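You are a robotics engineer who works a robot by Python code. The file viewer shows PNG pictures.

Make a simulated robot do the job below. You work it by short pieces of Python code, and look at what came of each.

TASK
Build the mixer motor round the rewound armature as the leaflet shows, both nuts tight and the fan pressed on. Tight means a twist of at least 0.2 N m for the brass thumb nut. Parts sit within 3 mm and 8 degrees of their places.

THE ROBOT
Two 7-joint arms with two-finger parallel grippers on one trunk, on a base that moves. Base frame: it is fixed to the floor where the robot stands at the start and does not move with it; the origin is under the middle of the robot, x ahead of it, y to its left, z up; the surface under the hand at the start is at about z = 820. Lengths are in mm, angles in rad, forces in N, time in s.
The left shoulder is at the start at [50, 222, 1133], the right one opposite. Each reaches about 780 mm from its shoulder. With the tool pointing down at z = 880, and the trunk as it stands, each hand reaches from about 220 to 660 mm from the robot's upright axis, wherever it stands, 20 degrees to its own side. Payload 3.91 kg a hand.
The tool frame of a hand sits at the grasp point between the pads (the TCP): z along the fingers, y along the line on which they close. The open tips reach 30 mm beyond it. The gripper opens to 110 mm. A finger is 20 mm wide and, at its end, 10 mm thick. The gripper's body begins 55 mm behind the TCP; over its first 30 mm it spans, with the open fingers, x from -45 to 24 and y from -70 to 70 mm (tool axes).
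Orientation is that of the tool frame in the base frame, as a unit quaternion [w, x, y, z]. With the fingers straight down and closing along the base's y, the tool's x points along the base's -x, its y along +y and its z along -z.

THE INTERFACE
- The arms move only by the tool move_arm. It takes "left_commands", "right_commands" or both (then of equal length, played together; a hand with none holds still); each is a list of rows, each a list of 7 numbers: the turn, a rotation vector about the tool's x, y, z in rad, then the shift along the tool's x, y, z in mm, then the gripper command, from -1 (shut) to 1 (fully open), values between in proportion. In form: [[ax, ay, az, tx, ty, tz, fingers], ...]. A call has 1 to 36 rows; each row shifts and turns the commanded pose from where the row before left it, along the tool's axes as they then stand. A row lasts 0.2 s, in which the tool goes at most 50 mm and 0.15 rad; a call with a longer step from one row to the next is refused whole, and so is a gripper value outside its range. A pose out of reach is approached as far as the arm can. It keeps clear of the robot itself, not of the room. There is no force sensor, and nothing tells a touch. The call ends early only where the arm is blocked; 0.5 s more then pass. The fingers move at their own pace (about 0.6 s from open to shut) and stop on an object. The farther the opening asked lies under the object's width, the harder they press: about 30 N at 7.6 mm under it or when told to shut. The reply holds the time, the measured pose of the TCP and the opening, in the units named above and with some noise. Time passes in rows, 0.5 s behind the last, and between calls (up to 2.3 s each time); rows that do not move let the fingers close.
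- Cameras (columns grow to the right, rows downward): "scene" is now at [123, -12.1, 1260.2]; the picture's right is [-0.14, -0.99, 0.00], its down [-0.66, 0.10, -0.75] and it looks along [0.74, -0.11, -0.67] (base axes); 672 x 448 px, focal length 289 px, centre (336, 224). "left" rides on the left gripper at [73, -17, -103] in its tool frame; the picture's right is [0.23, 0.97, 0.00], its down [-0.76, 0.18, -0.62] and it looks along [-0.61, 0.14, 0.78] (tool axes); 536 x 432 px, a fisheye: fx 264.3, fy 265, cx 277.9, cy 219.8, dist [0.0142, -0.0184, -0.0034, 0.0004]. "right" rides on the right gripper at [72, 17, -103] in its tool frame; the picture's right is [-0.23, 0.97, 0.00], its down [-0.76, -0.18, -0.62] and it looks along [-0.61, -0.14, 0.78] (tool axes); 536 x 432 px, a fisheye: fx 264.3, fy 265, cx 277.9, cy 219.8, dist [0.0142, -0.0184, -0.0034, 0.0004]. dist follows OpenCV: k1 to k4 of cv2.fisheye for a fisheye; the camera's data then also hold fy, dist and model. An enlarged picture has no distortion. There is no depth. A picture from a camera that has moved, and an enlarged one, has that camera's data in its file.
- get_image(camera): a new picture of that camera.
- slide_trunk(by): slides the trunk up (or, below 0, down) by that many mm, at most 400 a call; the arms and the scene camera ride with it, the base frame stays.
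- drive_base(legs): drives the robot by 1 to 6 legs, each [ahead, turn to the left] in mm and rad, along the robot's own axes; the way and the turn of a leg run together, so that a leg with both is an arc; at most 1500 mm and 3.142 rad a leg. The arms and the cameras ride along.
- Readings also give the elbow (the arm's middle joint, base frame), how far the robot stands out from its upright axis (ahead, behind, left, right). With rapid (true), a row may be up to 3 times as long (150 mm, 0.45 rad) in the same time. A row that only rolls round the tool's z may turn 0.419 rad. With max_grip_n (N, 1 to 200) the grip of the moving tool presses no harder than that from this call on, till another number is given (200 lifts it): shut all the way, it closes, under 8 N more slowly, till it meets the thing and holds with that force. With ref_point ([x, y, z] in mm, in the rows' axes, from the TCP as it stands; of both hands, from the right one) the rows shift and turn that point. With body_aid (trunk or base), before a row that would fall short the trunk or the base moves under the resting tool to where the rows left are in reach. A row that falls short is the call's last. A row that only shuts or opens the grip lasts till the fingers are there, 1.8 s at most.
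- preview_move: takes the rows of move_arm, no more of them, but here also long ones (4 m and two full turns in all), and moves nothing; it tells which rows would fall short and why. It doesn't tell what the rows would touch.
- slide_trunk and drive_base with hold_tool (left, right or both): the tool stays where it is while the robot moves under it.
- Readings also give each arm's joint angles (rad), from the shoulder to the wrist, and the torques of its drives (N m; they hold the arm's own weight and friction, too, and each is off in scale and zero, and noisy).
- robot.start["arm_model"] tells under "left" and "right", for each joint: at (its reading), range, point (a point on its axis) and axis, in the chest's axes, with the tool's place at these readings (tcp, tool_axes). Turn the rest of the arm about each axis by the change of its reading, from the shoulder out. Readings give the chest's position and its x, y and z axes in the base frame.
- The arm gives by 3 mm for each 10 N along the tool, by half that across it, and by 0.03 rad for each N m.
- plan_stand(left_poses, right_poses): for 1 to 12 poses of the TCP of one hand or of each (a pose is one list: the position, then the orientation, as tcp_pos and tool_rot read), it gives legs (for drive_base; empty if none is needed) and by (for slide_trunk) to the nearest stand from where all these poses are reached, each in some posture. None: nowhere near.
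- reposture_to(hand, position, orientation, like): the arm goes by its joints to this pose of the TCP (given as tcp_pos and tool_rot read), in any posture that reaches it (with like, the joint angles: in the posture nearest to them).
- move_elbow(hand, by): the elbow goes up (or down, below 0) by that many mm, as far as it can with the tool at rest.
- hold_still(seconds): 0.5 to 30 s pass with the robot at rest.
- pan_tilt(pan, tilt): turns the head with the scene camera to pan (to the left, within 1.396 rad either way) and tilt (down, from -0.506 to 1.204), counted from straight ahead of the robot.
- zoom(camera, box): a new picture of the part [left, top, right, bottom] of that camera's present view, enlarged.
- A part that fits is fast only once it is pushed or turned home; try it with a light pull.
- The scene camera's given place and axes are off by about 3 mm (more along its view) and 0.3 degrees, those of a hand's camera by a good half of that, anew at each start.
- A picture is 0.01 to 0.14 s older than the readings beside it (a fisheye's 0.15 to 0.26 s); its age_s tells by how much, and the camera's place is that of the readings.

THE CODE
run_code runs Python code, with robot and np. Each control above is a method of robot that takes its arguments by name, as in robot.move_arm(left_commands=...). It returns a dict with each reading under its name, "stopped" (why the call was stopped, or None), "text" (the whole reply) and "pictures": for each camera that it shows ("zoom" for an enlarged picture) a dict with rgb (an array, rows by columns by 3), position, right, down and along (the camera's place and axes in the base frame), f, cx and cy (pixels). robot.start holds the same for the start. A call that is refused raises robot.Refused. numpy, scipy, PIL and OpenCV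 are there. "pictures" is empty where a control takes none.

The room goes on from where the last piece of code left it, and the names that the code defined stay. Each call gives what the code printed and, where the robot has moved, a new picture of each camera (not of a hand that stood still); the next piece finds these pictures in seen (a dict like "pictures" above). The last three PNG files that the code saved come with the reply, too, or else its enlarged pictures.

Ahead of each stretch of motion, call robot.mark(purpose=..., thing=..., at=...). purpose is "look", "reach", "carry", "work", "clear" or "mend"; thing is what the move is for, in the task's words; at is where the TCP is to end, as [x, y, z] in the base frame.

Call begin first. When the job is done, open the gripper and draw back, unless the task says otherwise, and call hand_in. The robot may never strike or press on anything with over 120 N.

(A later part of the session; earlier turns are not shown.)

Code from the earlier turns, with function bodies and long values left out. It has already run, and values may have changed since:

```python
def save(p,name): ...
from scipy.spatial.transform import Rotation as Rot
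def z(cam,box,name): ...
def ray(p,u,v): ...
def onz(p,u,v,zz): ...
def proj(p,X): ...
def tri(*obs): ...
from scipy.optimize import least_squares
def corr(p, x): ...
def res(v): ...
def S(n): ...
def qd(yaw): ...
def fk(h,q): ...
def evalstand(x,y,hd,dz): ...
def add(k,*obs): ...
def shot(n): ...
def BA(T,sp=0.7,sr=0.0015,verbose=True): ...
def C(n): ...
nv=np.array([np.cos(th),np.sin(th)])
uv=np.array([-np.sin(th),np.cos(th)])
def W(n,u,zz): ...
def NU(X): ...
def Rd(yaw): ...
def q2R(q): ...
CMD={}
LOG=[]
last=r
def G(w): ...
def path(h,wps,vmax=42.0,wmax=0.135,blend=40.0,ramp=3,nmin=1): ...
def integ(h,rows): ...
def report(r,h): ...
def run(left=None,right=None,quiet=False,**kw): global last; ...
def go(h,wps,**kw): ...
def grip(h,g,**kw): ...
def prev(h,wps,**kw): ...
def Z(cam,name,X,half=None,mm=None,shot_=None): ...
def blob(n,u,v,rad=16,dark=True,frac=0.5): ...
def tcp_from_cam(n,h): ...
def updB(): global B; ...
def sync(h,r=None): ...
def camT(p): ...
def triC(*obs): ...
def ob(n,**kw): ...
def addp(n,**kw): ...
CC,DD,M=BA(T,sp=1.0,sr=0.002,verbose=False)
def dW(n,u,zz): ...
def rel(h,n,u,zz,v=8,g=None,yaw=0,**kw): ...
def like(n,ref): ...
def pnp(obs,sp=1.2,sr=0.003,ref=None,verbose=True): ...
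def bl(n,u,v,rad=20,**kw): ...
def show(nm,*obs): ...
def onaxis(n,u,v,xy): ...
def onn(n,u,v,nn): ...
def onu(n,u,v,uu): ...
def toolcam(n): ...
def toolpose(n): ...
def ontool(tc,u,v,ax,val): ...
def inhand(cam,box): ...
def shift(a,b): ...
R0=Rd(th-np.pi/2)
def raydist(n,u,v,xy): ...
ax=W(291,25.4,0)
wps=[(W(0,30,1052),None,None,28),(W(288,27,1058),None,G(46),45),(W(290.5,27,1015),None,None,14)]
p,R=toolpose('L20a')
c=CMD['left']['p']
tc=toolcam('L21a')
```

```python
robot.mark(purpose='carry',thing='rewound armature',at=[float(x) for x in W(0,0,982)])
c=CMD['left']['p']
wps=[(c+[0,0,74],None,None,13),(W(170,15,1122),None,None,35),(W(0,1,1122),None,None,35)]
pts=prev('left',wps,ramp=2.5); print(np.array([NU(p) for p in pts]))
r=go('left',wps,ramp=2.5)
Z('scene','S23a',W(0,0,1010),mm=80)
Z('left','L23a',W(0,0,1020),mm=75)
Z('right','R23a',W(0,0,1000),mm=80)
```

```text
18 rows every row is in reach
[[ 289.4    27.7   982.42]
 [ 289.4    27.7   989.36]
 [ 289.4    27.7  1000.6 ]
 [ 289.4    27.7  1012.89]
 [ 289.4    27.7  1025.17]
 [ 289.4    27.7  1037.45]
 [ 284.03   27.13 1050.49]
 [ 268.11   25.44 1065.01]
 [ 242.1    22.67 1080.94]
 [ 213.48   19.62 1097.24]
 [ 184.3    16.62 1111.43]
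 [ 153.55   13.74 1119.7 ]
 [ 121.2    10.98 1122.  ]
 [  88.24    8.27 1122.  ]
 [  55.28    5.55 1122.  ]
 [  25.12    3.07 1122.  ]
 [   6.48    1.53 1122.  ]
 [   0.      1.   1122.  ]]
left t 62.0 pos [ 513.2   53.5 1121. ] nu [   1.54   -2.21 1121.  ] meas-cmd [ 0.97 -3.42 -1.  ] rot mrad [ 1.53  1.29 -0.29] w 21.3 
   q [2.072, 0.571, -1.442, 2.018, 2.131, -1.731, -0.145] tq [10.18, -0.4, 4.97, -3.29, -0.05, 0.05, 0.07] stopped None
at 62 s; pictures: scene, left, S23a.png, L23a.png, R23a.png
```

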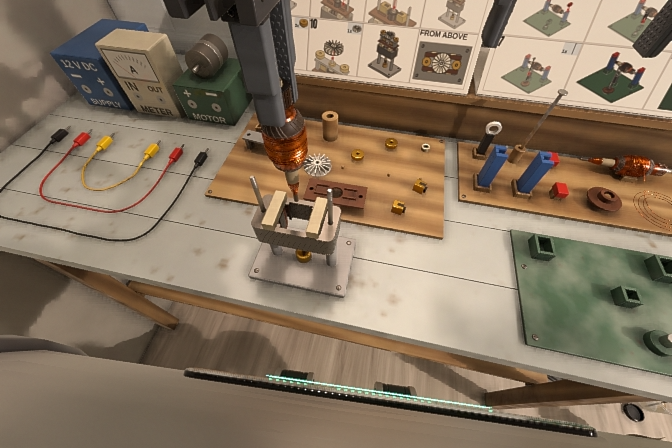

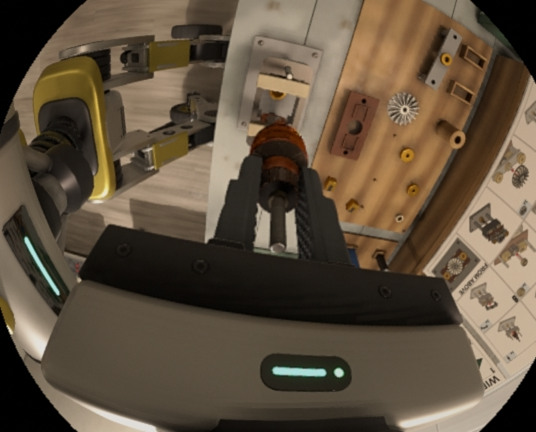

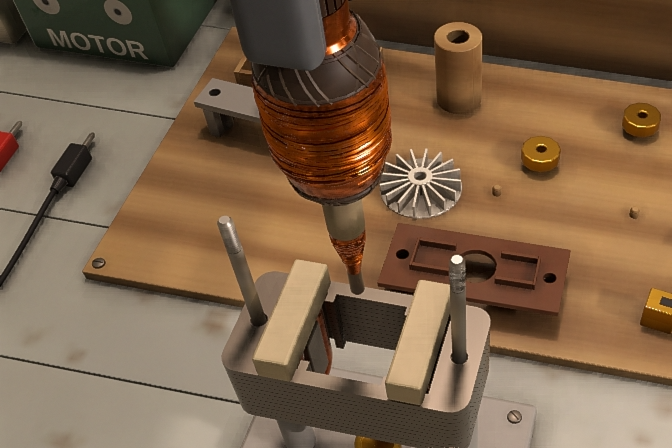

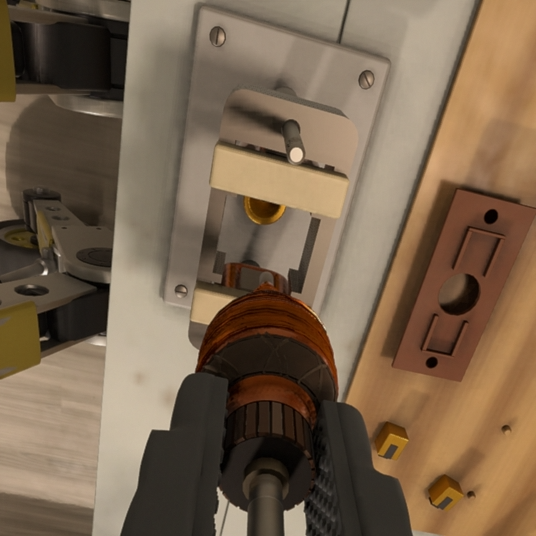

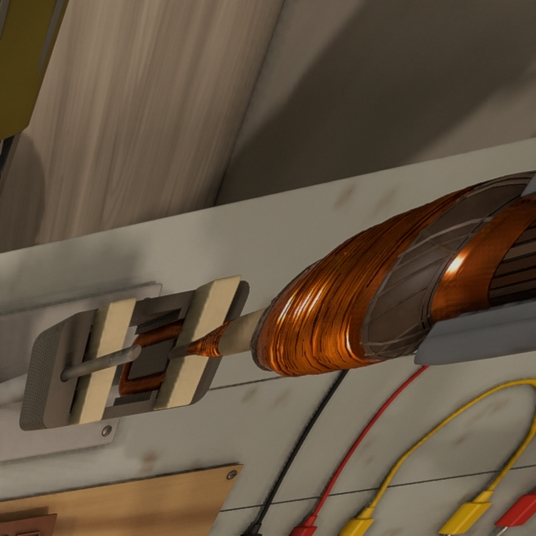

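```python
pnp(ob('S23a',studL=(224,220),studR=(457,260),scr_fr=(514.5,417),plate_hL=(402.5,254),plate_hR=(549.5,278),trayscr=(98.5,264),br_hL=(214.5,92),nut1=(541,148.5),nut2=(642.5,115)))
pnp(ob('L23a',scr_nl=(218,36),scr_fl=(366.5,79.5),scr_nr=(181.5,290.5),studL=(296.5,155),plate_hL=(490.5,216.5),plate_hR=(431.5,362)))
pnp(ob('R23a',scr_fl=(107,431),trayscr=(232,474.5),studR=(138,352)))
Z('scene','S23b',W(0,0,990),mm=28)
Z('left','L23b',W(0,0,1000),mm=30)
Z('right','R23b',W(0,0,985),mm=40)
```

```text
S23 [ 0.45 -0.18  0.35 -0.05  0.04  0.63] res [0.4 0.3 0.3 0.3 0.4 1.  0.4 0.4 0.5]
L23 [ 0.31  3.24  0.97 -0.44  0.59 -0.58] res [0.2 0.3 0.4 0.5 0.4 0.1]
R23 [-0.63 -1.15  0.79 -0.97 -0.9  -0.9 ] res [0.1 0.4 0.4]
at 62 s; pictures: S23b.png, L23b.png, R23b.png
```

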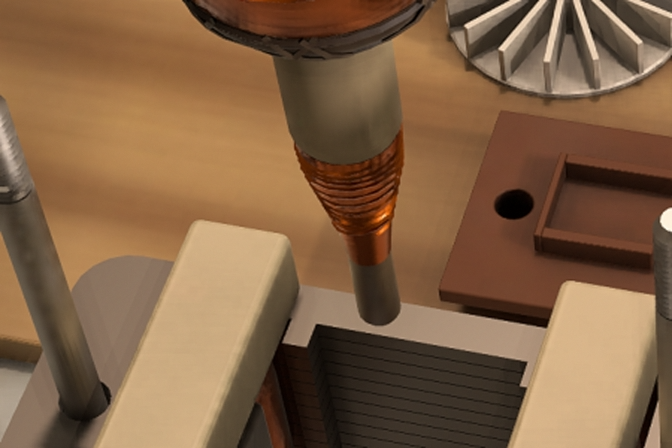

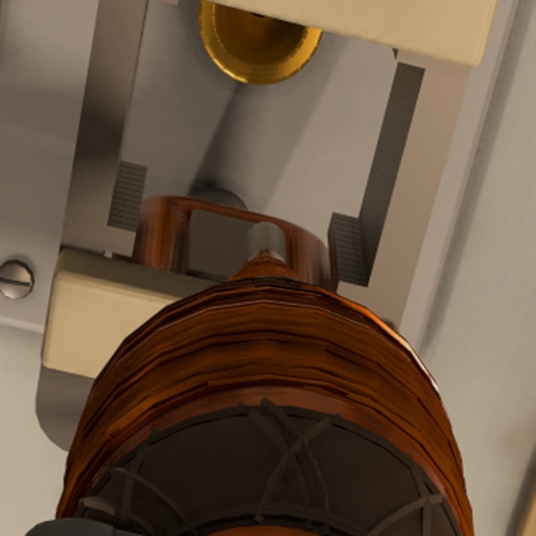

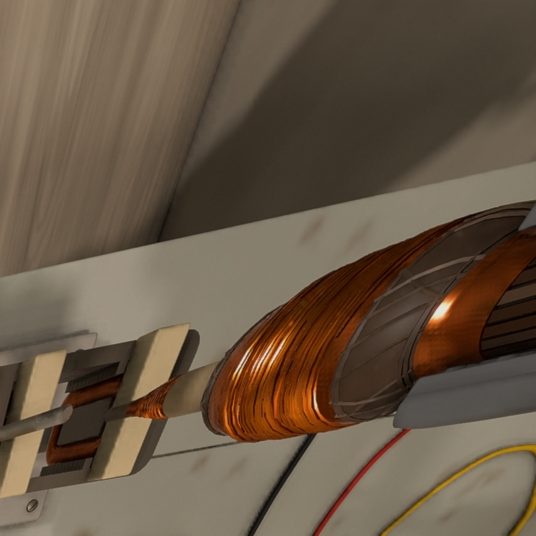

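```python
def fitaxis(obs,z0,z1,prior=None):
    rs=[ray(C(n),u,v) for n,u,v in obs]
    def res(x):
        a=W(x[0],x[1],z0); b=W(x[2],x[3],z1); e=(b-a)/np.linalg.norm(b-a); r=[]
        for o,d in rs:
            w=np.cross(e,d); r.append((a-o)@w/np.linalg.norm(w))
        return r
    s=least_squares(res,np.zeros(4)); print('axis at',z0,s.x[:2],'at',z1,s.x[2:],'res',s.fun); return s.x
show('tip',('S23b',379,308),('L23b',266,240),('R23b',108,413))
x=fitaxis([('S23b',379,308),('S23b',341,100),('S23a',323.5,125),('L23b',266,240),('L23b',266,510),('L23a',267,478),('R23b',108,413),('R23b',185,393)],970,1110)
p,R=toolpose('L23a'); print('tcp',NU(p),(R*R0.inv()).as_rotvec()*1000)
print([NU(onz(C('S20b'),*uv_,951.2)) for uv_ in [(238,241),(292,106),(372,269),(416,128)]])
```

```text
tip nuz [  0.92  -3.65 971.91] [0.86, 0.3, 1.09]
axis at 970 [ 0.74 -3.65] at 1110 [ 0.24 -1.32] res [-0.13  0.41 -0.21 -0.44 -0.07  0.08 -0.57  0.12]
tcp [   0.42   -3.36 1122.76] [ 0.87 -0.96  0.37]
[array([-25.43,  19.56, 951.2 ]), array([ 26.69,  20.04, 951.2 ]), array([-26.2 , -21.03, 951.2 ]), array([ 26.63, -20.22, 951.2 ])]
at 62 s; pictures: none, as the robot has not moved
```

```python
def rotW(a,b,c=0): return Rot.from_rotvec(dW(a,b,c)/1000)
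c=CMD['left']['p']; R=rotW(16.6,3.6)*CMD['left']['R']
r=go('left',[(c+dW(0.1,1.0,-72),R,None,16)],ramp=2)
Z('scene','S24a',W(0,0,940),mm=80)
Z('left','L24a',W(0,0,960),mm=75)
Z('scene','S24b',W(0,0,965),mm=35)
```

```text
left t 63.8 pos [ 514.    57.4 1048.5] nu [   1.66    1.77 1048.5 ] meas-cmd [ 1.5  -0.49 -1.5 ] rot mrad [ 0.18  0.67 -3.1 ] w 21.3 
   q [1.969, 0.595, -1.559, 2.149, 1.979, -1.604, -0.108] tq [10.13, -0.83, 5.54, -2.72, 0.03, -0.09, 0.08] stopped None
at 64 s; pictures: scene, left, S24a.png, L24a.png, S24b.png
```

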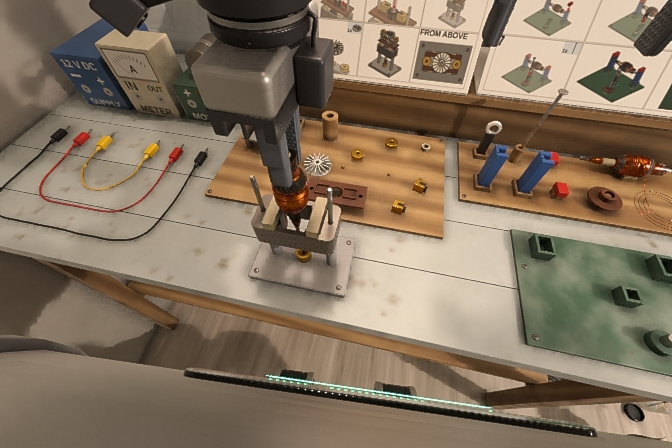

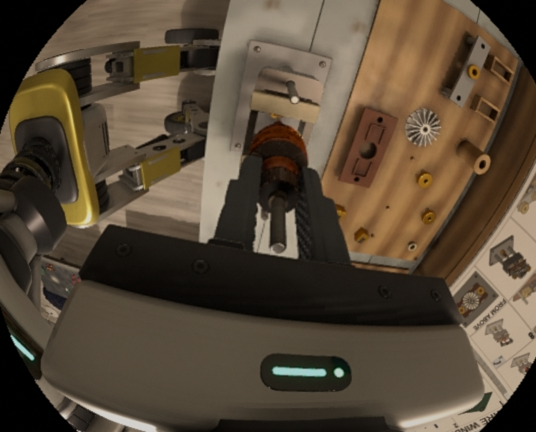

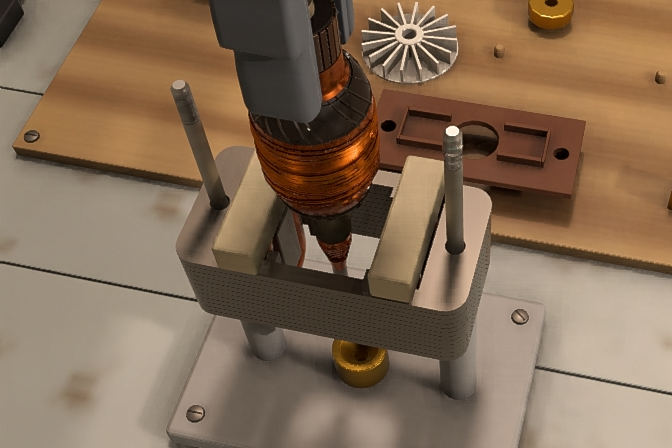

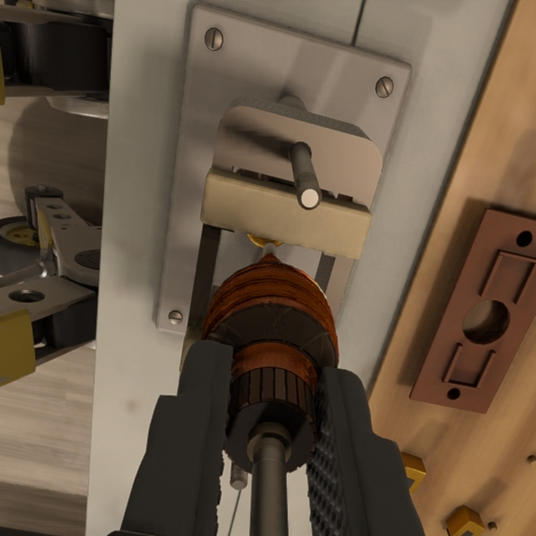

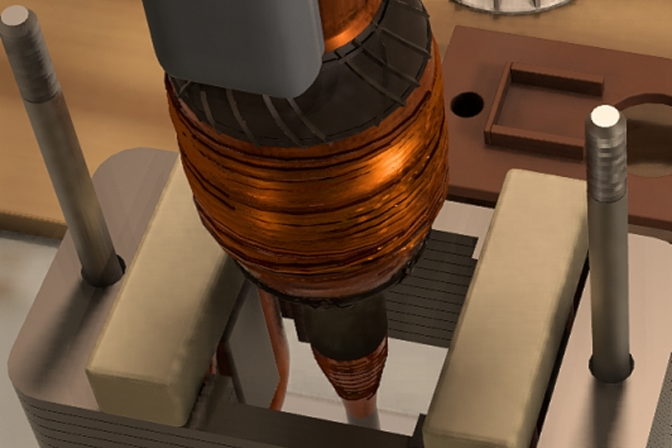

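```python
pnp(ob('S24a',studL=(179,85),studR=(452.5,131),scr_fr=(519.5,316.5),scr_nl=(195.5,413),plate_hL=(388.5,126),plate_hR=(561.5,154),trayscr=(31.5,136),fan=(409,33.5)))
pnp(ob('L24a',scr_nl=(214,39.5),scr_fl=(385,87.5),scr_nr=(176,317.5),studL=(309.5,198.5),plate_hL=(524.5,239),plate_hR=(454,394),studR=(238.5,484)))
x=fitaxis([('S24b',361,413),('S24b',346,325),('S24b',311,155),('L24a',271,248),('L24a',271,345),('L24a',270,436),('L24a',269,520)],900,1040)
p,R=toolpose('L24a'); print('tcp',NU(p),(R*R0.inv()).as_rotvec()*1000)
print([(round(raydist(n,*a,W(0,0,0)),2),round(raydist(n,*b,W(0,0,0)),2)) for n,a,b in [('S24b',(176,135),(449,140)),('L24a',(203,335),(339,355))]])
```

```text
S24 [ 0.53  0.43 -0.   -0.2   0.24  0.18] res [0.3 0.3 0.1 0.1 0.3 0.3 0.1 0.5]
L24 [ 1.93  0.87  0.81 -0.77  0.7  -1.  ] res [0.7 0.2 0.1 0.5 0.2 0.5 1.3]
axis at 900 [0.3 2.2] at 1040 [-0.45  1.57] res [-0.14  0.22 -0.08  0.06 -0.14 -0.01  0.08]
tcp [  -0.18   -0.21 1050.61] [19.07  0.99 -2.39]
[(np.float64(-20.25), np.float64(19.01)), (np.float64(19.91), np.float64(-19.34))]
at 64 s; pictures: none, as the robot has not moved
```

```python
box=[235,115,320,255]; a0=inhand('left',box)
c=CMD['left']['p']
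r=go('left',[(c+dW(0.3,-1.8,-6),None,None,4),(c+dW(0.3,-1.8,-42),None,None,7)],ramp=1.5)
print(shift(a0,inhand('left',box)))
Z('scene','S25a',W(0,0,900),mm=70)
Z('left','L25a',W(0,0,950),mm=65)
```

```text
left t 65.8 pos [ 514.7   58.5 1024.5] nu [   2.16    2.97 1024.5 ] meas-cmd [ 2.21  2.43 16.5 ] rot mrad [-7.71 -8.59 -3.18] w 21.7 
   q [1.909, 0.604, -1.592, 2.178, 1.894, -1.564, -0.098] tq [-0.53, -5.54, -3.67, 0.7, -0.58, 2.26, 0.11] stopped None
(0, -1, 0.58)
at 66 s; pictures: scene, left, S25a.png, L25a.png
```

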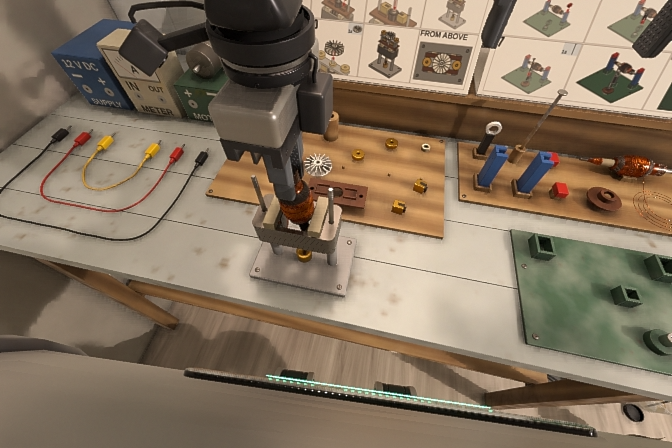

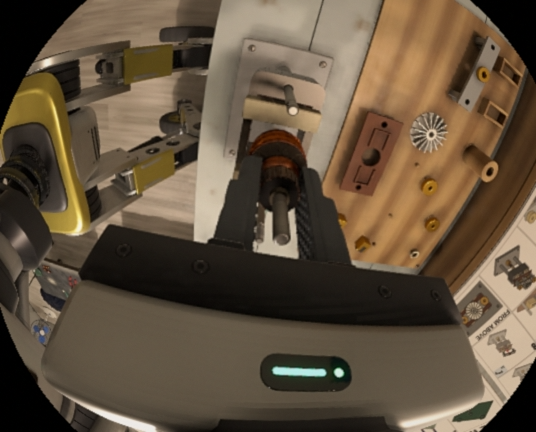

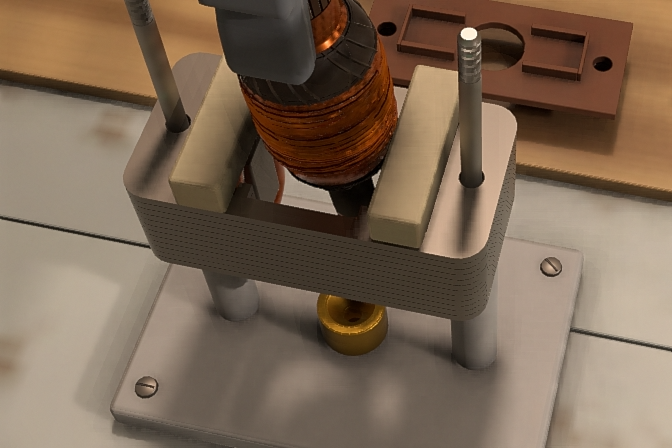

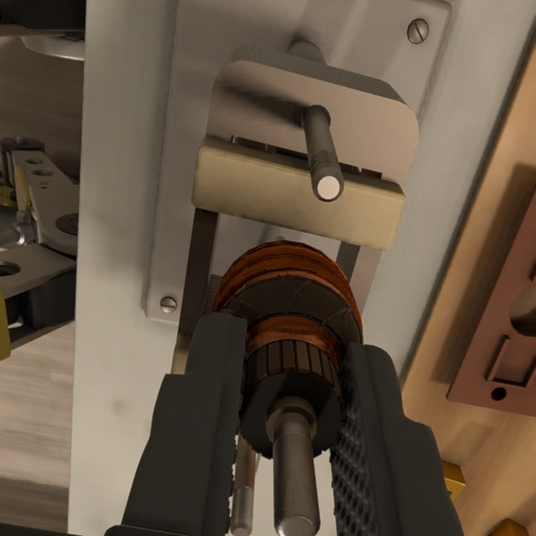

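```python
pnp(ob('S25a',studR=(469,34),scr_fr=(551,266.5),scr_nl=(146.5,387),plate_hL=(387,29),plate_hR=(602.5,64)))
pnp(ob('L25a',scr_fl=(418,31.5),scr_nr=(168.5,305),studL=(328,188),plate_hR=(498.5,394),studR=(240,528)))
Z('scene','S25b',W(0,0,955),mm=35)
Z('right','R25a',W(0,0,945),mm=50)
Z('left','L25b',W(0,0,950),mm=35)
print(last['text'])
```

```text
S25 [ 0.61 -0.04  0.75 -0.09  0.16  0.39] res [0.1 0.3 0.2 0.1 0.1]
L25 [ 0.9   1.98 -0.18 -2.16  2.23 -1.33] res [0.7 0.9 1.3 0.9 3.9]
clock: 65.8
left_tcp_pos: [514.7, 58.5, 1024.5]
left_tool_rot: [-0.001, 0.766, 0.643, 0.006]
left_width: 21.7
left_joint angles: [1.909, 0.604, -1.592, 2.178, 1.894, -1.564, -0.098]
left_joint torques: [-0.53, -5.54, -3.67, 0.7, -0.58, 2.26, 0.11]
left_elbow: [516.7, 342.6, 1210.5]
right_tcp_pos: [562.2, -176.4, 1152.3]
right_tool_rot: [0.002, 0.038, 0.999, 0.0]
right_width: 110.1
right_joint angles: [1.888, 0.632, -1.234, 1.778, -1.175, 2.011, -1.861]
right_joint torques: [16.01, 0.2, 7.05, -0.99, 0.17, -0.02, 0.08]
right_elbow: [452.9, -411.7, 1211.0]
left joints allow a turn about the tool's z of: [2.967, -3.84]
trunk travel left (down, up): [-370.0, 113.0]
robot x, y, heading: [200.4, -8.2, -0.072]
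stands out: [421.0, 293.0, 433.0, 450.0]
chest position: [197.7, -7.2, 1126.8]
chest axes: [[0.9971, -0.0766, 0.0021], [0.0766, 0.9971, -0.001], [-0.0021, 0.0012, 1.0]]
head pan, tilt: [0.122, 0.979]
at 66 s; pictures: S25b.png, R25a.png, L25b.png
```

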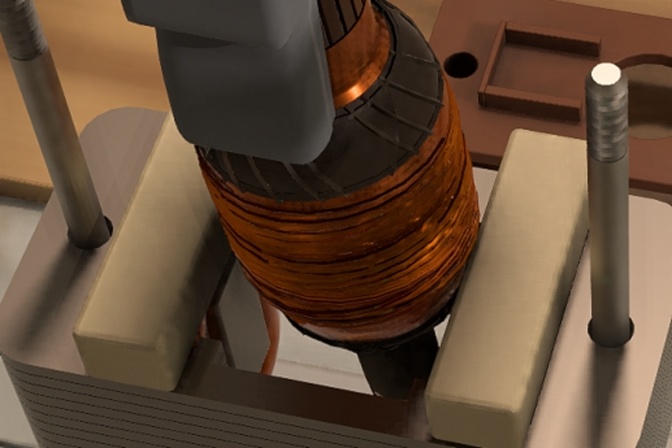

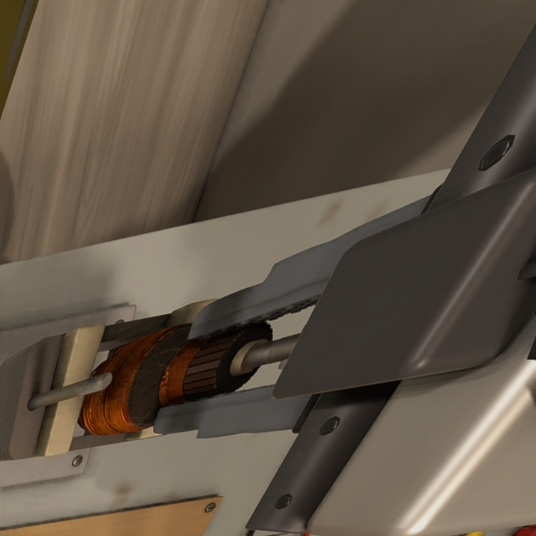

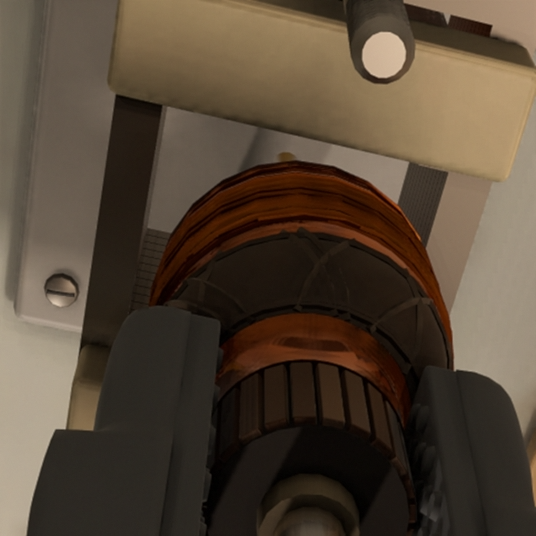

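```python
pnp(ob('R25a',scr_fl=(77,461),trayscr=(210,507),studR=(108,379)))
show('top',('L25a',298,528),('R25a',290,345))
show('comtop',('L25a',292,413),('R25a',247,357))
x=fitaxis([('S25b',396,370),('S25b',342,190),('L25b',287,160),('L25b',302,340),('L25a',292,413),('L25a',298,528),('R25a',247,357),('R25a',285,347),('R25a',125,388)],940,1014)
p,R=toolpose('L25a'); print('tcp',NU(p),(R*R0.inv()).as_rotvec()*1000)
print('caps',[NU(onz(C('S25b'),*uv_,951.2)) for uv_ in [(152,350),(430,398),(513,132)]])
```

```text
R25 [-0.96 -0.89  2.12 -0.43 -0.38 -0.74] res [0.  0.5 0.3]
top nuz [   3.43   -3.92 1042.62] [1.2, 1.2]
comtop nuz [   1.97    4.17 1017.38] [0.03, 0.03]
axis at 940 [ 2.22 -2.69] at 1014 [1.99 3.59] res [-0.03  0.1   0.09 -0.41 -0.1   0.12 -0.02 -0.08 -0.23]
tcp [   1.94    0.91 1025.93] [ 9.46 -7.17  0.05]
caps [array([-26.66,  21.73, 951.2 ]), array([-25.77, -22.15, 951.2 ]), array([ 27.15, -21.49, 951.2 ])]
at 66 s; pictures: none, as the robot has not moved
```

```python
robot.mark(purpose='mend',thing='rewound armature caught on the stator',at=[float(x) for x in W(0,0,1030)])
r=rel('left',0,0,21,v=8)
Z('scene','S26a',W(0,0,930),mm=75)
Z('left','L26a',W(0,0,960),mm=75)
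Z('scene','S26b',W(0,0,958),mm=35)
```

```text
left t 67.3 pos [ 514.2   55.7 1026.7] nu [   2.15    0.13 1026.7 ] meas-cmd [ 1.71 -0.37 -2.3 ] rot mrad [ 7.34  1.48 -3.1 ] w 21.3 
   q [1.922, 0.588, -1.599, 2.173, 1.911, -1.567, -0.093] tq [10.97, -0.19, 6.19, -2.2, 0.03, 0.49, -0.03] stopped None
at 67 s; pictures: scene, left, S26a.png, L26a.png, S26b.png
```

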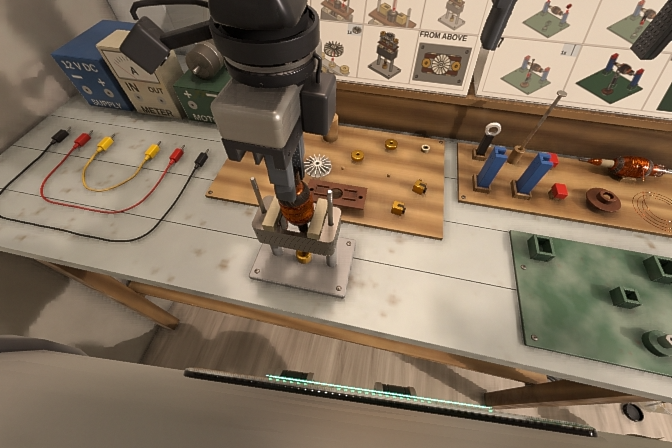

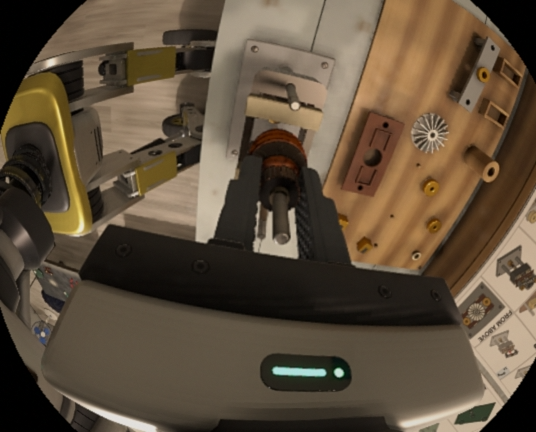

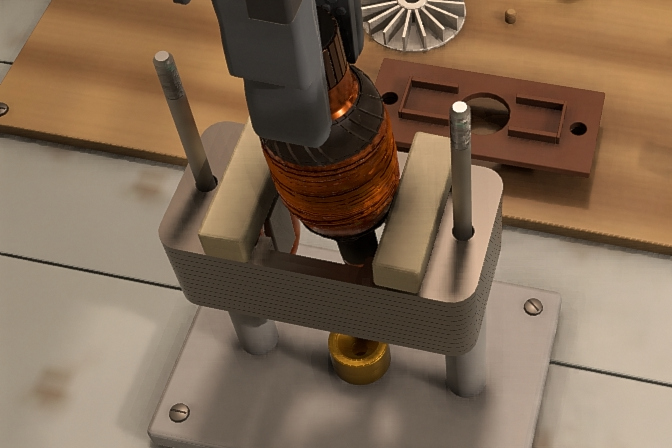

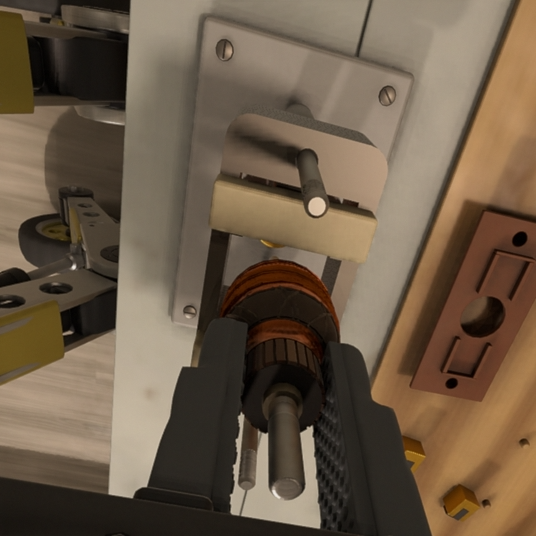

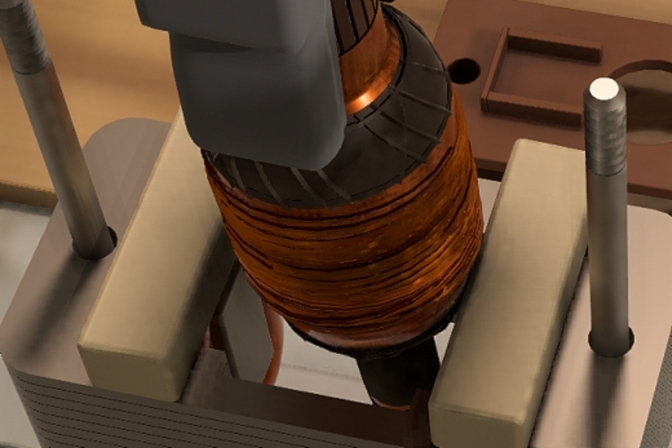

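```python
pnp(ob('S26a',studL=(162.5,57),studR=(459.5,107),scr_fr=(533,306.5),scr_nl=(179,412.5),plate_hL=(390,98),plate_hR=(578,128.5)))
pnp(ob('L26a',scr_nl=(224.5,49),scr_fl=(387.5,96),scr_nr=(189.5,312),studL=(317,207),plate_hL=(519.5,239),plate_hR=(451.5,383),studR=(246.5,484)))
Z('right','R26a',W(0,0,965),mm=70)
Z('left','L26b',W(0,0,985),mm=45)
```

```text
S26 [ 0.24  0.32  0.38 -0.11  0.14 -0.03] res [0.7 0.5 0.3 0.6 0.3 0.4]
L26 [ 3.17  3.87  0.74 -2.78 -0.21  0.53] res [1.  0.2 0.8 0.8 0.3 0.6 1.3]
at 67 s; pictures: R26a.png, L26b.png
```

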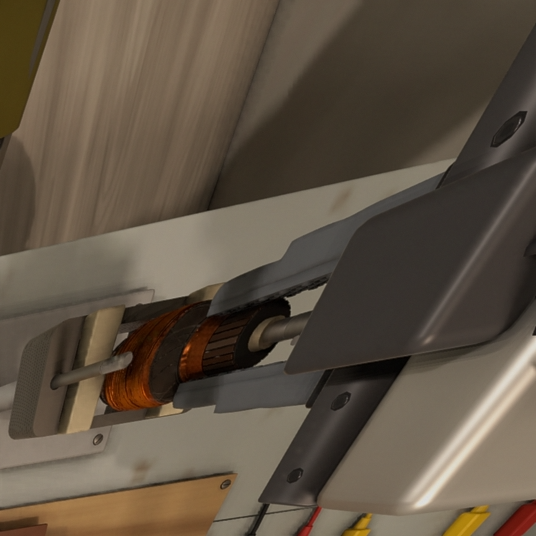

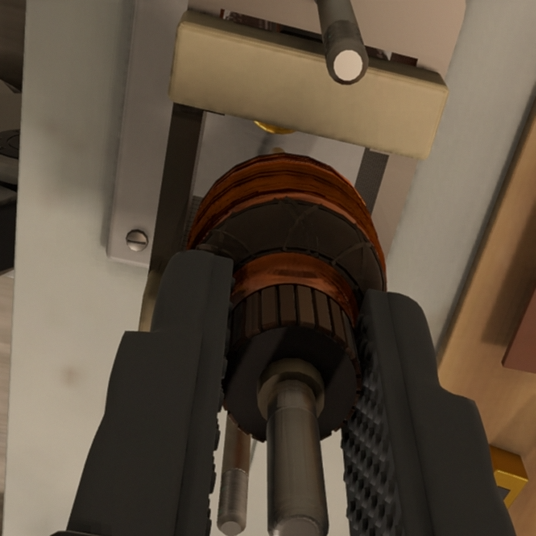

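```python
pnp(ob('R26a',scr_fl=(97.5,440),trayscr=(226,484.5),studR=(129,357)))
show('comtop',('L26b',291,388),('R26a',265,335))
x=fitaxis([('S26b',398,385),('S26b',346,200),('L26b',279,150),('L26b',288,270),('L26b',291,388),('L26a',287,489),('R26a',265,335),('R26a',303,323)],940,1014)
print('top',NU(onaxis('L26a',287,489,W(1.5,7,0))))
p,R=toolpose('L26a'); print('tcp',NU(p),(R*R0.inv()).as_rotvec()*1000)
print('rim',[NU(onz(C('L26b'),*uv_,939.2)) for uv_ in [(204,113),(389,155),(380,205)]])
print('rim',[NU(onz(C('S26b'),*uv_,939.2)) for uv_ in [(235,378),(350,398),(490,200)]])
print('caps',[NU(onz(C('S26b'),*uv_,951.2)) for uv_ in [(157,358),(433,406),(517,142)]])
print([(round(raydist(n,*a,W(0,0,0)),2),round(raydist(n,*b,W(0,0,0)),2)) for n,a,b in [('S26b',(212,190),(483,215)),('L26b',(189,245),(386,275))]])
```

```text
R26 [ 0.95 -1.76 -1.06 -0.75 -0.58  0.41] res [0.3 0.2 0.1]
comtop nuz [   1.65    1.63 1020.61] [0.48, 0.48]
axis at 940 [ 1.19 -3.55] at 1014 [1.53 0.94] res [ 0.13 -0.25  0.2  -0.32  0.31  0.35  0.59 -0.01]
top [   0.53    6.75 1059.93]
tcp [   1.21   -1.45 1028.07] [24.28  0.19 -1.56]
rim [array([-20.49,  15.06, 939.2 ]), array([ 20.64,  15.38, 939.2 ]), array([ 21.95,   4.13, 939.2 ])]
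rim [array([-19.98,  12.97, 939.2 ]), array([-19.61,  -6.1 , 939.2 ]), array([ 23.61, -17.71, 939.2 ])]
caps [array([-26.11,  21.66, 951.2 ]), array([-25.26, -22.35, 951.2 ]), array([ 27.51, -22.  , 951.2 ])]
[(np.float64(-17.24), np.float64(23.13)), (np.float64(18.36), np.float64(-19.34))]
at 67 s; pictures: none, as the robot has not moved
```

```python
c=CMD['left']['p']; R=rotW(65,-3)*CMD['left']['R']
r=go('left',[(c+dW(-1.2,-1.7,1.0),R,None,4)],ramp=1.5,wmax=0.03)
Z('scene','S27a',W(0,0,930),mm=75)
Z('left','L27a',W(0,0,960),mm=75)
Z('scene','S27b',W(0,0,958),mm=35)
```

```text
left t 68.5 pos [ 513.2   53.7 1028.5] nu [   1.5    -2.01 1028.5 ] meas-cmd [ 2.18 -0.89 -1.5 ] rot mrad [-0.79 -0.67  0.82] w 21.5 
   q [1.941, 0.538, -1.611, 2.159, 1.913, -1.602, -0.056] tq [10.71, 0.64, 5.57, -1.96, -0.1, -0.12, 0.09] stopped None
at 68 s; pictures: scene, left, S27a.png, L27a.png, S27b.png
```

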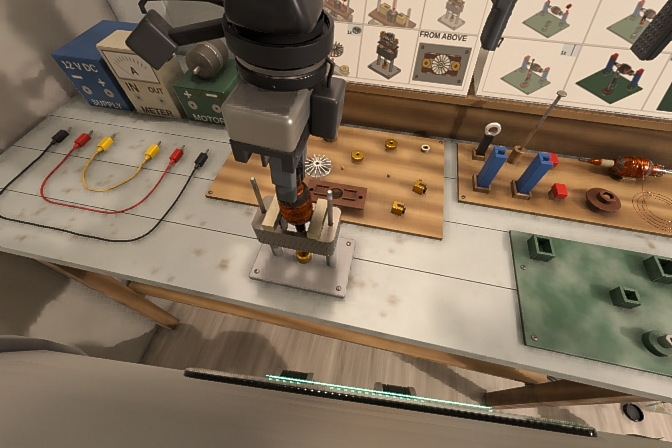

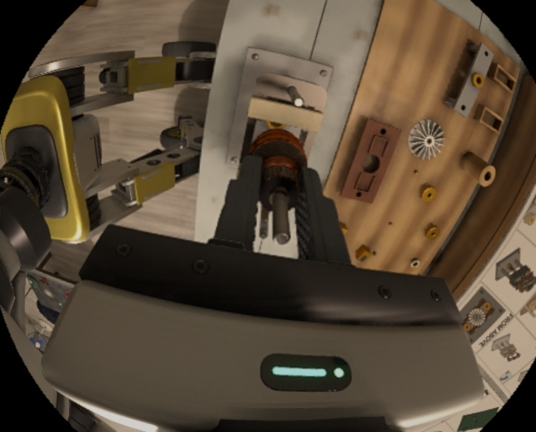

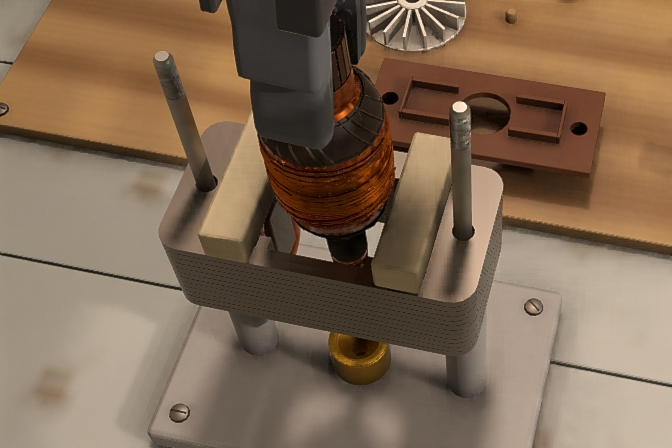

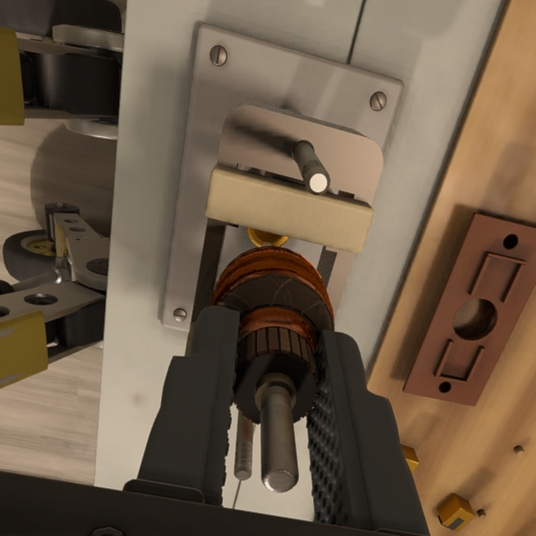

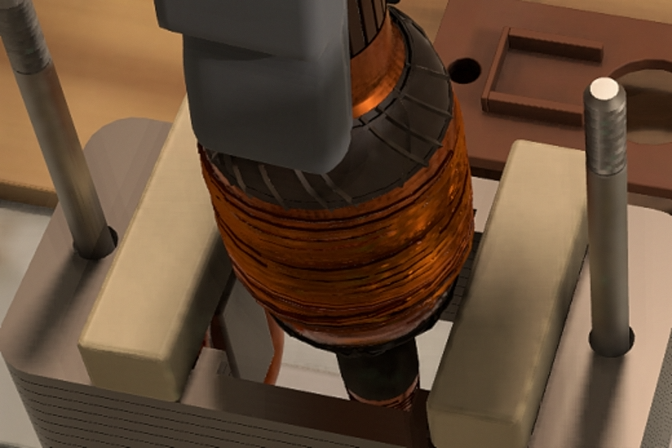

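```python
pnp(ob('S27a',studL=(162.5,57),studR=(459.5,107),scr_fr=(533.5,306.5),scr_nl=(179,412.5),plate_hL=(390.5,98),plate_hR=(578.5,128.5)))
pnp(ob('L27a',scr_nl=(219,55.5),scr_fl=(378.5,101.5),scr_nr=(180,315),studL=(318,183),plate_hL=(510.5,241.5),plate_hR=(445.5,387),studR=(243,476)))
Z('left','L27b',W(0,0,965),mm=35)
print(onaxis('L27a',280,481,W(0,0,0))[2])
x=fitaxis([('S27b',380,385),('S27b',338,200),('L27a',274,300),('L27a',276,388),('L27a',280,481),('L27a',270,248)],940,1014)
p,R=toolpose('L27a'); print('tcp',NU(p),(R*R0.inv()).as_rotvec()*1000)
print([(round(raydist(n,*a,W(0,0,0)),2),round(raydist(n,*b,W(0,0,0)),2)) for n,a,b in [('S27b',(208,190),(473,205)),('L27a',(214,298),(334,315))]])
```

```text
S27 [ 0.24  0.11  0.07 -0.1   0.15 -0.05] res [0.7 0.5 0.4 0.8 0.4 0.4]
L27 [ 4.2  -1.69 -3.03 -1.06  2.14  0.9 ] res [0.2 0.1 0.3 0.4 0.4 0.5 0.4]
1059.4509181299377
axis at 940 [ 0.19 -1.53] at 1014 [-0.41  0.09] res [ 0.    0.   -0.44  0.12  0.09  0.23]
tcp [  -0.32   -4.53 1029.66] [84.4  -9.82  5.24]
[(np.float64(-17.93), np.float64(21.61)), (np.float64(19.81), np.float64(-18.08))]
at 68 s; pictures: L27b.png
```

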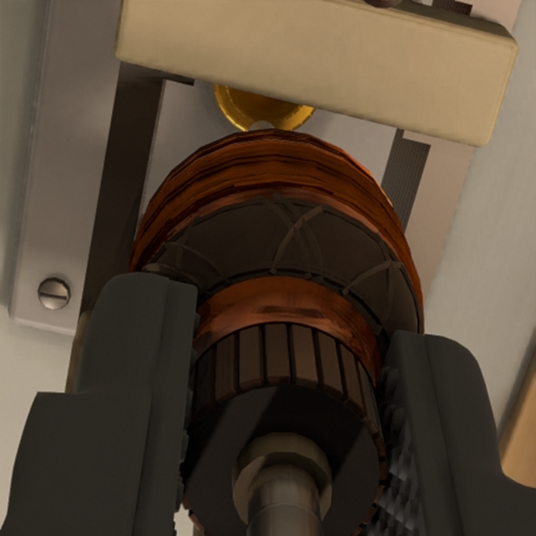

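```python
print('rim',[NU(onz(C('L27b'),*uv_,939.2)) for uv_ in [(161,81),(142,200),(430,147),(408,235)]])
print([(round(raydist(n,*a,W(0,0,0)),2),round(raydist(n,*b,W(0,0,0)),2)) for n,a,b in [('L27b',(131,272),(424,325))]])
robot.mark(purpose='carry',thing='rewound armature',at=[float(x) for x in W(0,0,986)])
c=CMD['left']['p']; R=rotW(19,2)*CMD['left']['R']
r=go('left',[(c+dW(0.3,-0.4,-0.3),R,None,2),(c+dW(0.3,-0.4,-8),None,None,2.5)],ramp=1,wmax=0.015)
Z('scene','S28b',W(0,0,958),mm=35)
```

```text
rim [array([-21.03,  15.4 , 939.2 ]), array([-20.68,  -2.51, 939.2 ]), array([ 20.41,  15.26, 939.2 ]), array([ 21.03,   1.49, 939.2 ])]
[(np.float64(19.91), np.float64(-17.18))]
left t 69.9 pos [ 511.3   52.6 1020.4] nu [  -0.18   -3.42 1020.4 ] meas-cmd [ 0.05 -1.55 -1.6 ] rot mrad [-4.25  0.67  0.93] w 21.5 
   q [1.929, 0.524, -1.627, 2.162, 1.895, -1.6, -0.044] tq [10.46, -0.01, 5.22, -2.08, -0.09, -0.18, 0.09] stopped None
at 70 s; pictures: scene, left, S28b.png
```

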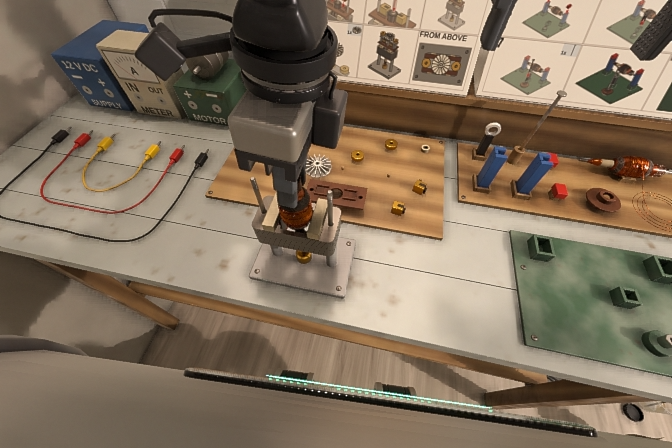

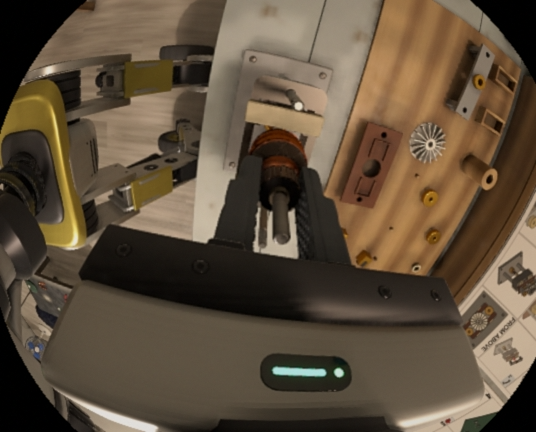

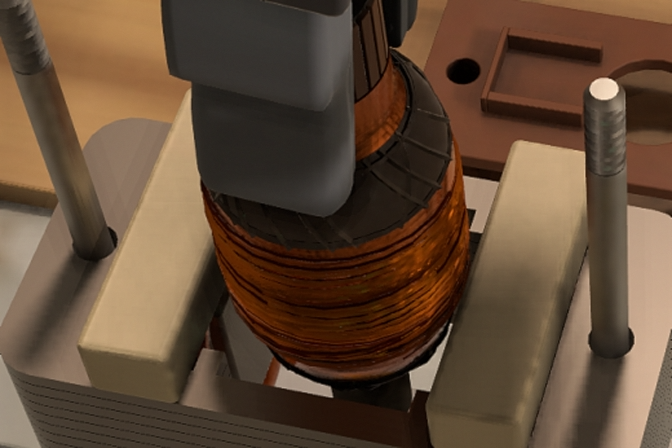

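```python
def jac(h,r):
    q=np.array(r[h+'_joint angles']); p,R,pts,axs=fk(h,q); Rc=np.array(r['chest axes']).T
    Jv=np.array([np.cross(a,p-o) for a,o in zip(axs,pts)]).T/1000
    return np.vstack([Rc@Jv,Rc@axs.T])
SIG=np.array([.35,.35,.35,.25,.06,.06,.05])
def force(h,r,r0):
    """outside force on the tool (n,u,z; N) and twist about z (N m), relative to the free reading r0"""
    J=jac(h,r); d=np.array(r[h+'_joint torques'])-np.array(r0[h+'_joint torques'])
    A=-J.T/SIG[:,None]; reg=np.diag([1/15,1/15,1/60,1/.6,1/.6,1/1.])
    w=np.linalg.lstsq(np.vstack([A,reg]),np.r_[d/SIG,np.zeros(6)],rcond=None)[0]
    return np.array([w[:2]@nv,w[:2]@uv,w[2],w[5]])
for i in range(len(LOG)-5,len(LOG)): print(force('left',LOG[i][3],LOG[-5][3]))
free=last
for dz in (-12,-12):
    r=rel('left',0,0,dz,v=5,quiet=True,ramp=1); F=force('left',r,free); print(NU(r['left_tcp_pos']),CMD['left']['p'][2],F)
    if F[2]>7: break
Z('scene','S29a',W(0,0,900),mm=70)
Z('left','L29a',W(0,0,950),mm=65)
```

```text
[0. 0. 0. 0.]
[-1.88 12.76 43.91 -0.02]
[ 2.54 -1.82 -1.16  0.11]
[ 2.93 -5.52 -0.01  0.04]
[ 2.02 -3.56  0.74  0.04]
[   1.21   -2.67 1008.  ] 1010.0 [ 0.04 -1.87 -0.6   0.07]
[  1.    -0.88 995.8 ] 998.0 [ 1.   -2.46  0.46  0.09]
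at 72 s; pictures: scene, left, S29a.png, L29a.png
```

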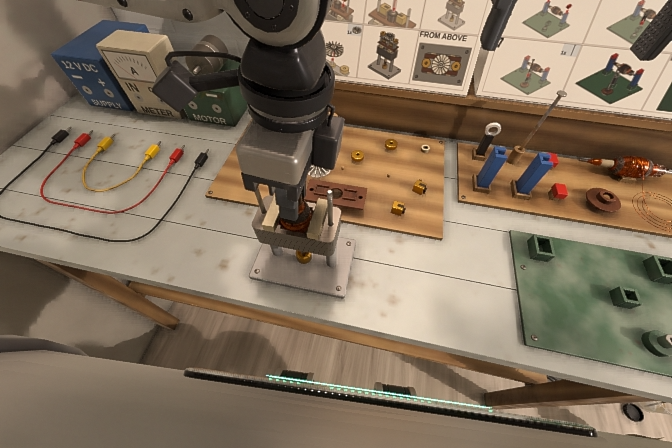

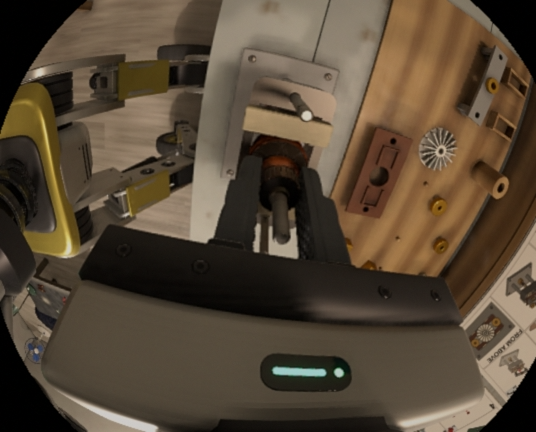

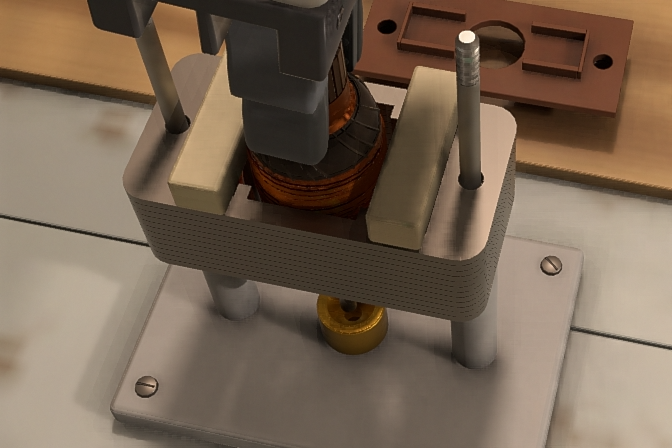

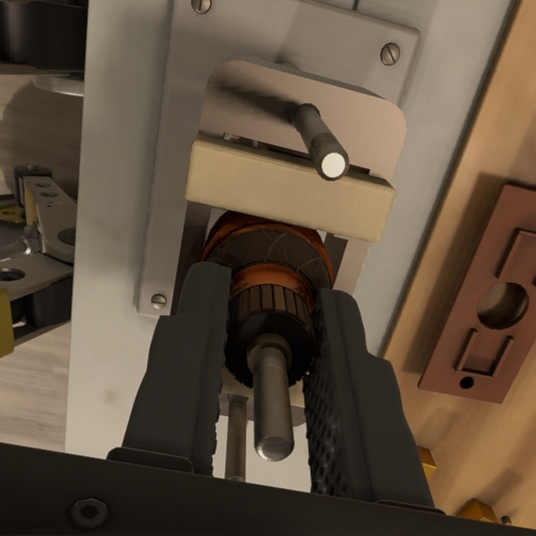

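```python
free=last
for dz in (-12,-4,-3,-3):
    r=rel('left',0,0,dz,v=4,quiet=True,ramp=1); F=force('left',r,free); print(NU(r['left_tcp_pos']),CMD['left']['p'][2],F)
    if F[2]>4: break
Z('scene','S30a',W(0,0,860),mm=35)
Z('left','L30a',W(0,0,950),mm=65)
```

```text
[  1.23  -3.38 984.4 ] 986.0 [ 2.11  2.7  -0.05 -0.04]
[  2.23  -2.7  980.6 ] 982.0 [ 0.32  4.85  1.71 -0.12]
[  2.15  -2.81 980.5 ] 979.0 [ 0.59  2.62  9.   -0.05]
at 75 s; pictures: scene, left, S30a.png, L30a.png
```

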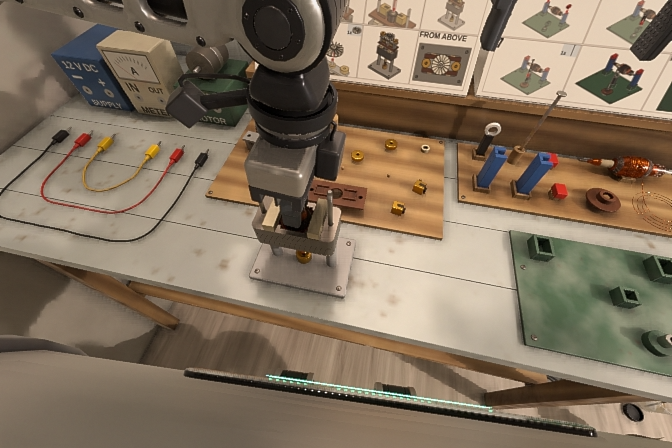

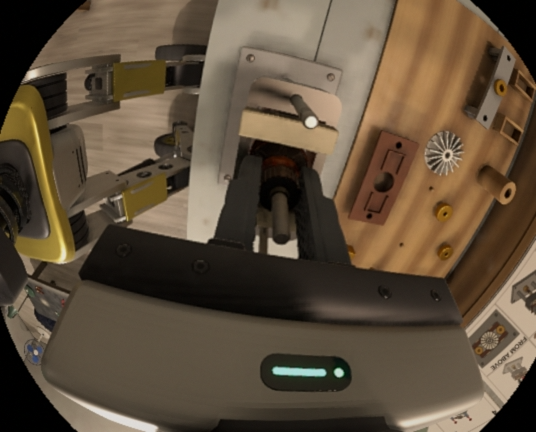

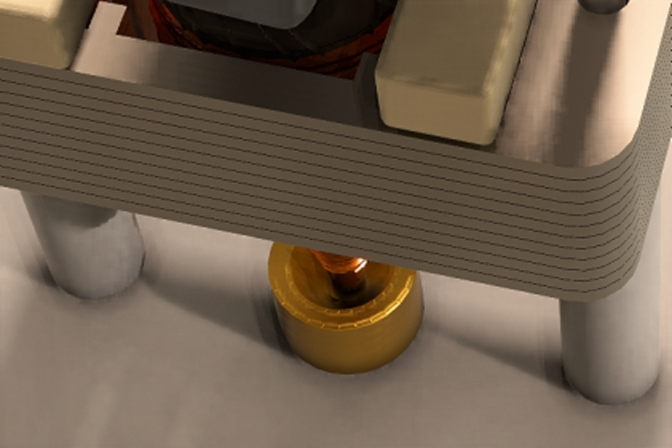

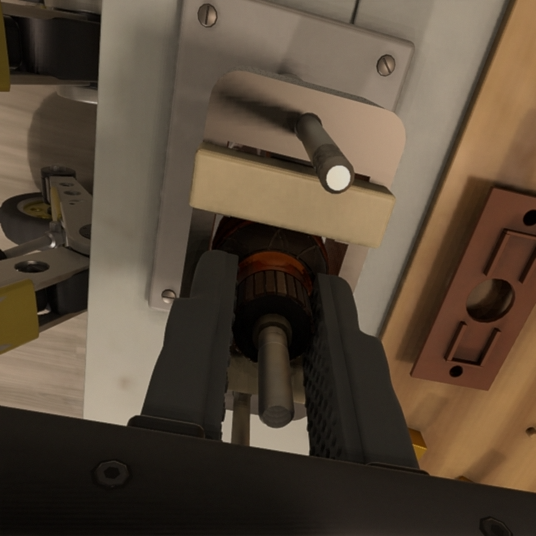

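```python
robot.mark(purpose='clear',thing='rewound armature',at=[float(x) for x in W(0,0,1050)])
r=grip('left',G(40),quiet=True)
plate=(M['plate_hL']+M['plate_hR'])/2; d=M['plate_hL']-M['plate_hR']; ypl=-np.arctan2(d[0],d[1]); print(NU(plate),np.degrees(ypl))
robot.mark(purpose='reach',thing='brush plate',at=[float(x) for x in plate+[0,0,20]])
c=CMD['left']['p']; pn=NU(plate)
wps=[(np.r_[c[:2],1062],R0,G(50),22),(W(pn[0]-10,pn[1],1040),Rd(ypl-np.pi/2),G(66),35),(W(pn[0],pn[1]+1,905),None,None,35)]
print(np.array([NU(p) for p in path('left',wps,ramp=2.5)[1]]))
r=go('left',wps,ramp=2.5)
Z('left','L31a',plate,mm=65)
Z('scene','S31a',W(0,0,960),mm=60)
Z('right','R31a',W(0,0,965),mm=70)
```

```text
[125.34 -23.2  847.82] -9.07738740203635
[[  -0.5    -1.9   983.29]
 [  -0.5    -1.9   995.64]
 [  -0.5    -1.9  1015.44]
 [  -0.38   -1.92 1036.66]
 [   7.53   -3.38 1051.33]
 [  27.84   -7.11 1055.58]
 [  59.03  -12.85 1050.69]
 [  89.73  -18.44 1042.56]
 [ 109.86  -21.85 1024.81]
 [ 118.55  -22.88  996.63]
 [ 121.06  -22.63  962.82]
 [ 123.39  -22.4   931.4 ]
 [ 124.84  -22.25  911.81]
 [ 125.34  -22.2   905.  ]]
left t 78.8 pos [631.2  10.2 902.6] nu [125.18 -24.79 902.6 ] meas-cmd [-0.6  -2.53 -2.4 ] rot mrad [ 0.22  2.82 -2.92] w 65.7 
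   q [1.641, 0.387, -1.785, 1.689, 1.616, -1.377, -0.363] tq [11.98, 0.49, 5.4, -0.09, -0.06, 0.0, 0.1] stopped None
at 79 s; pictures: scene, left, L31a.png, S31a.png, R31a.png
```

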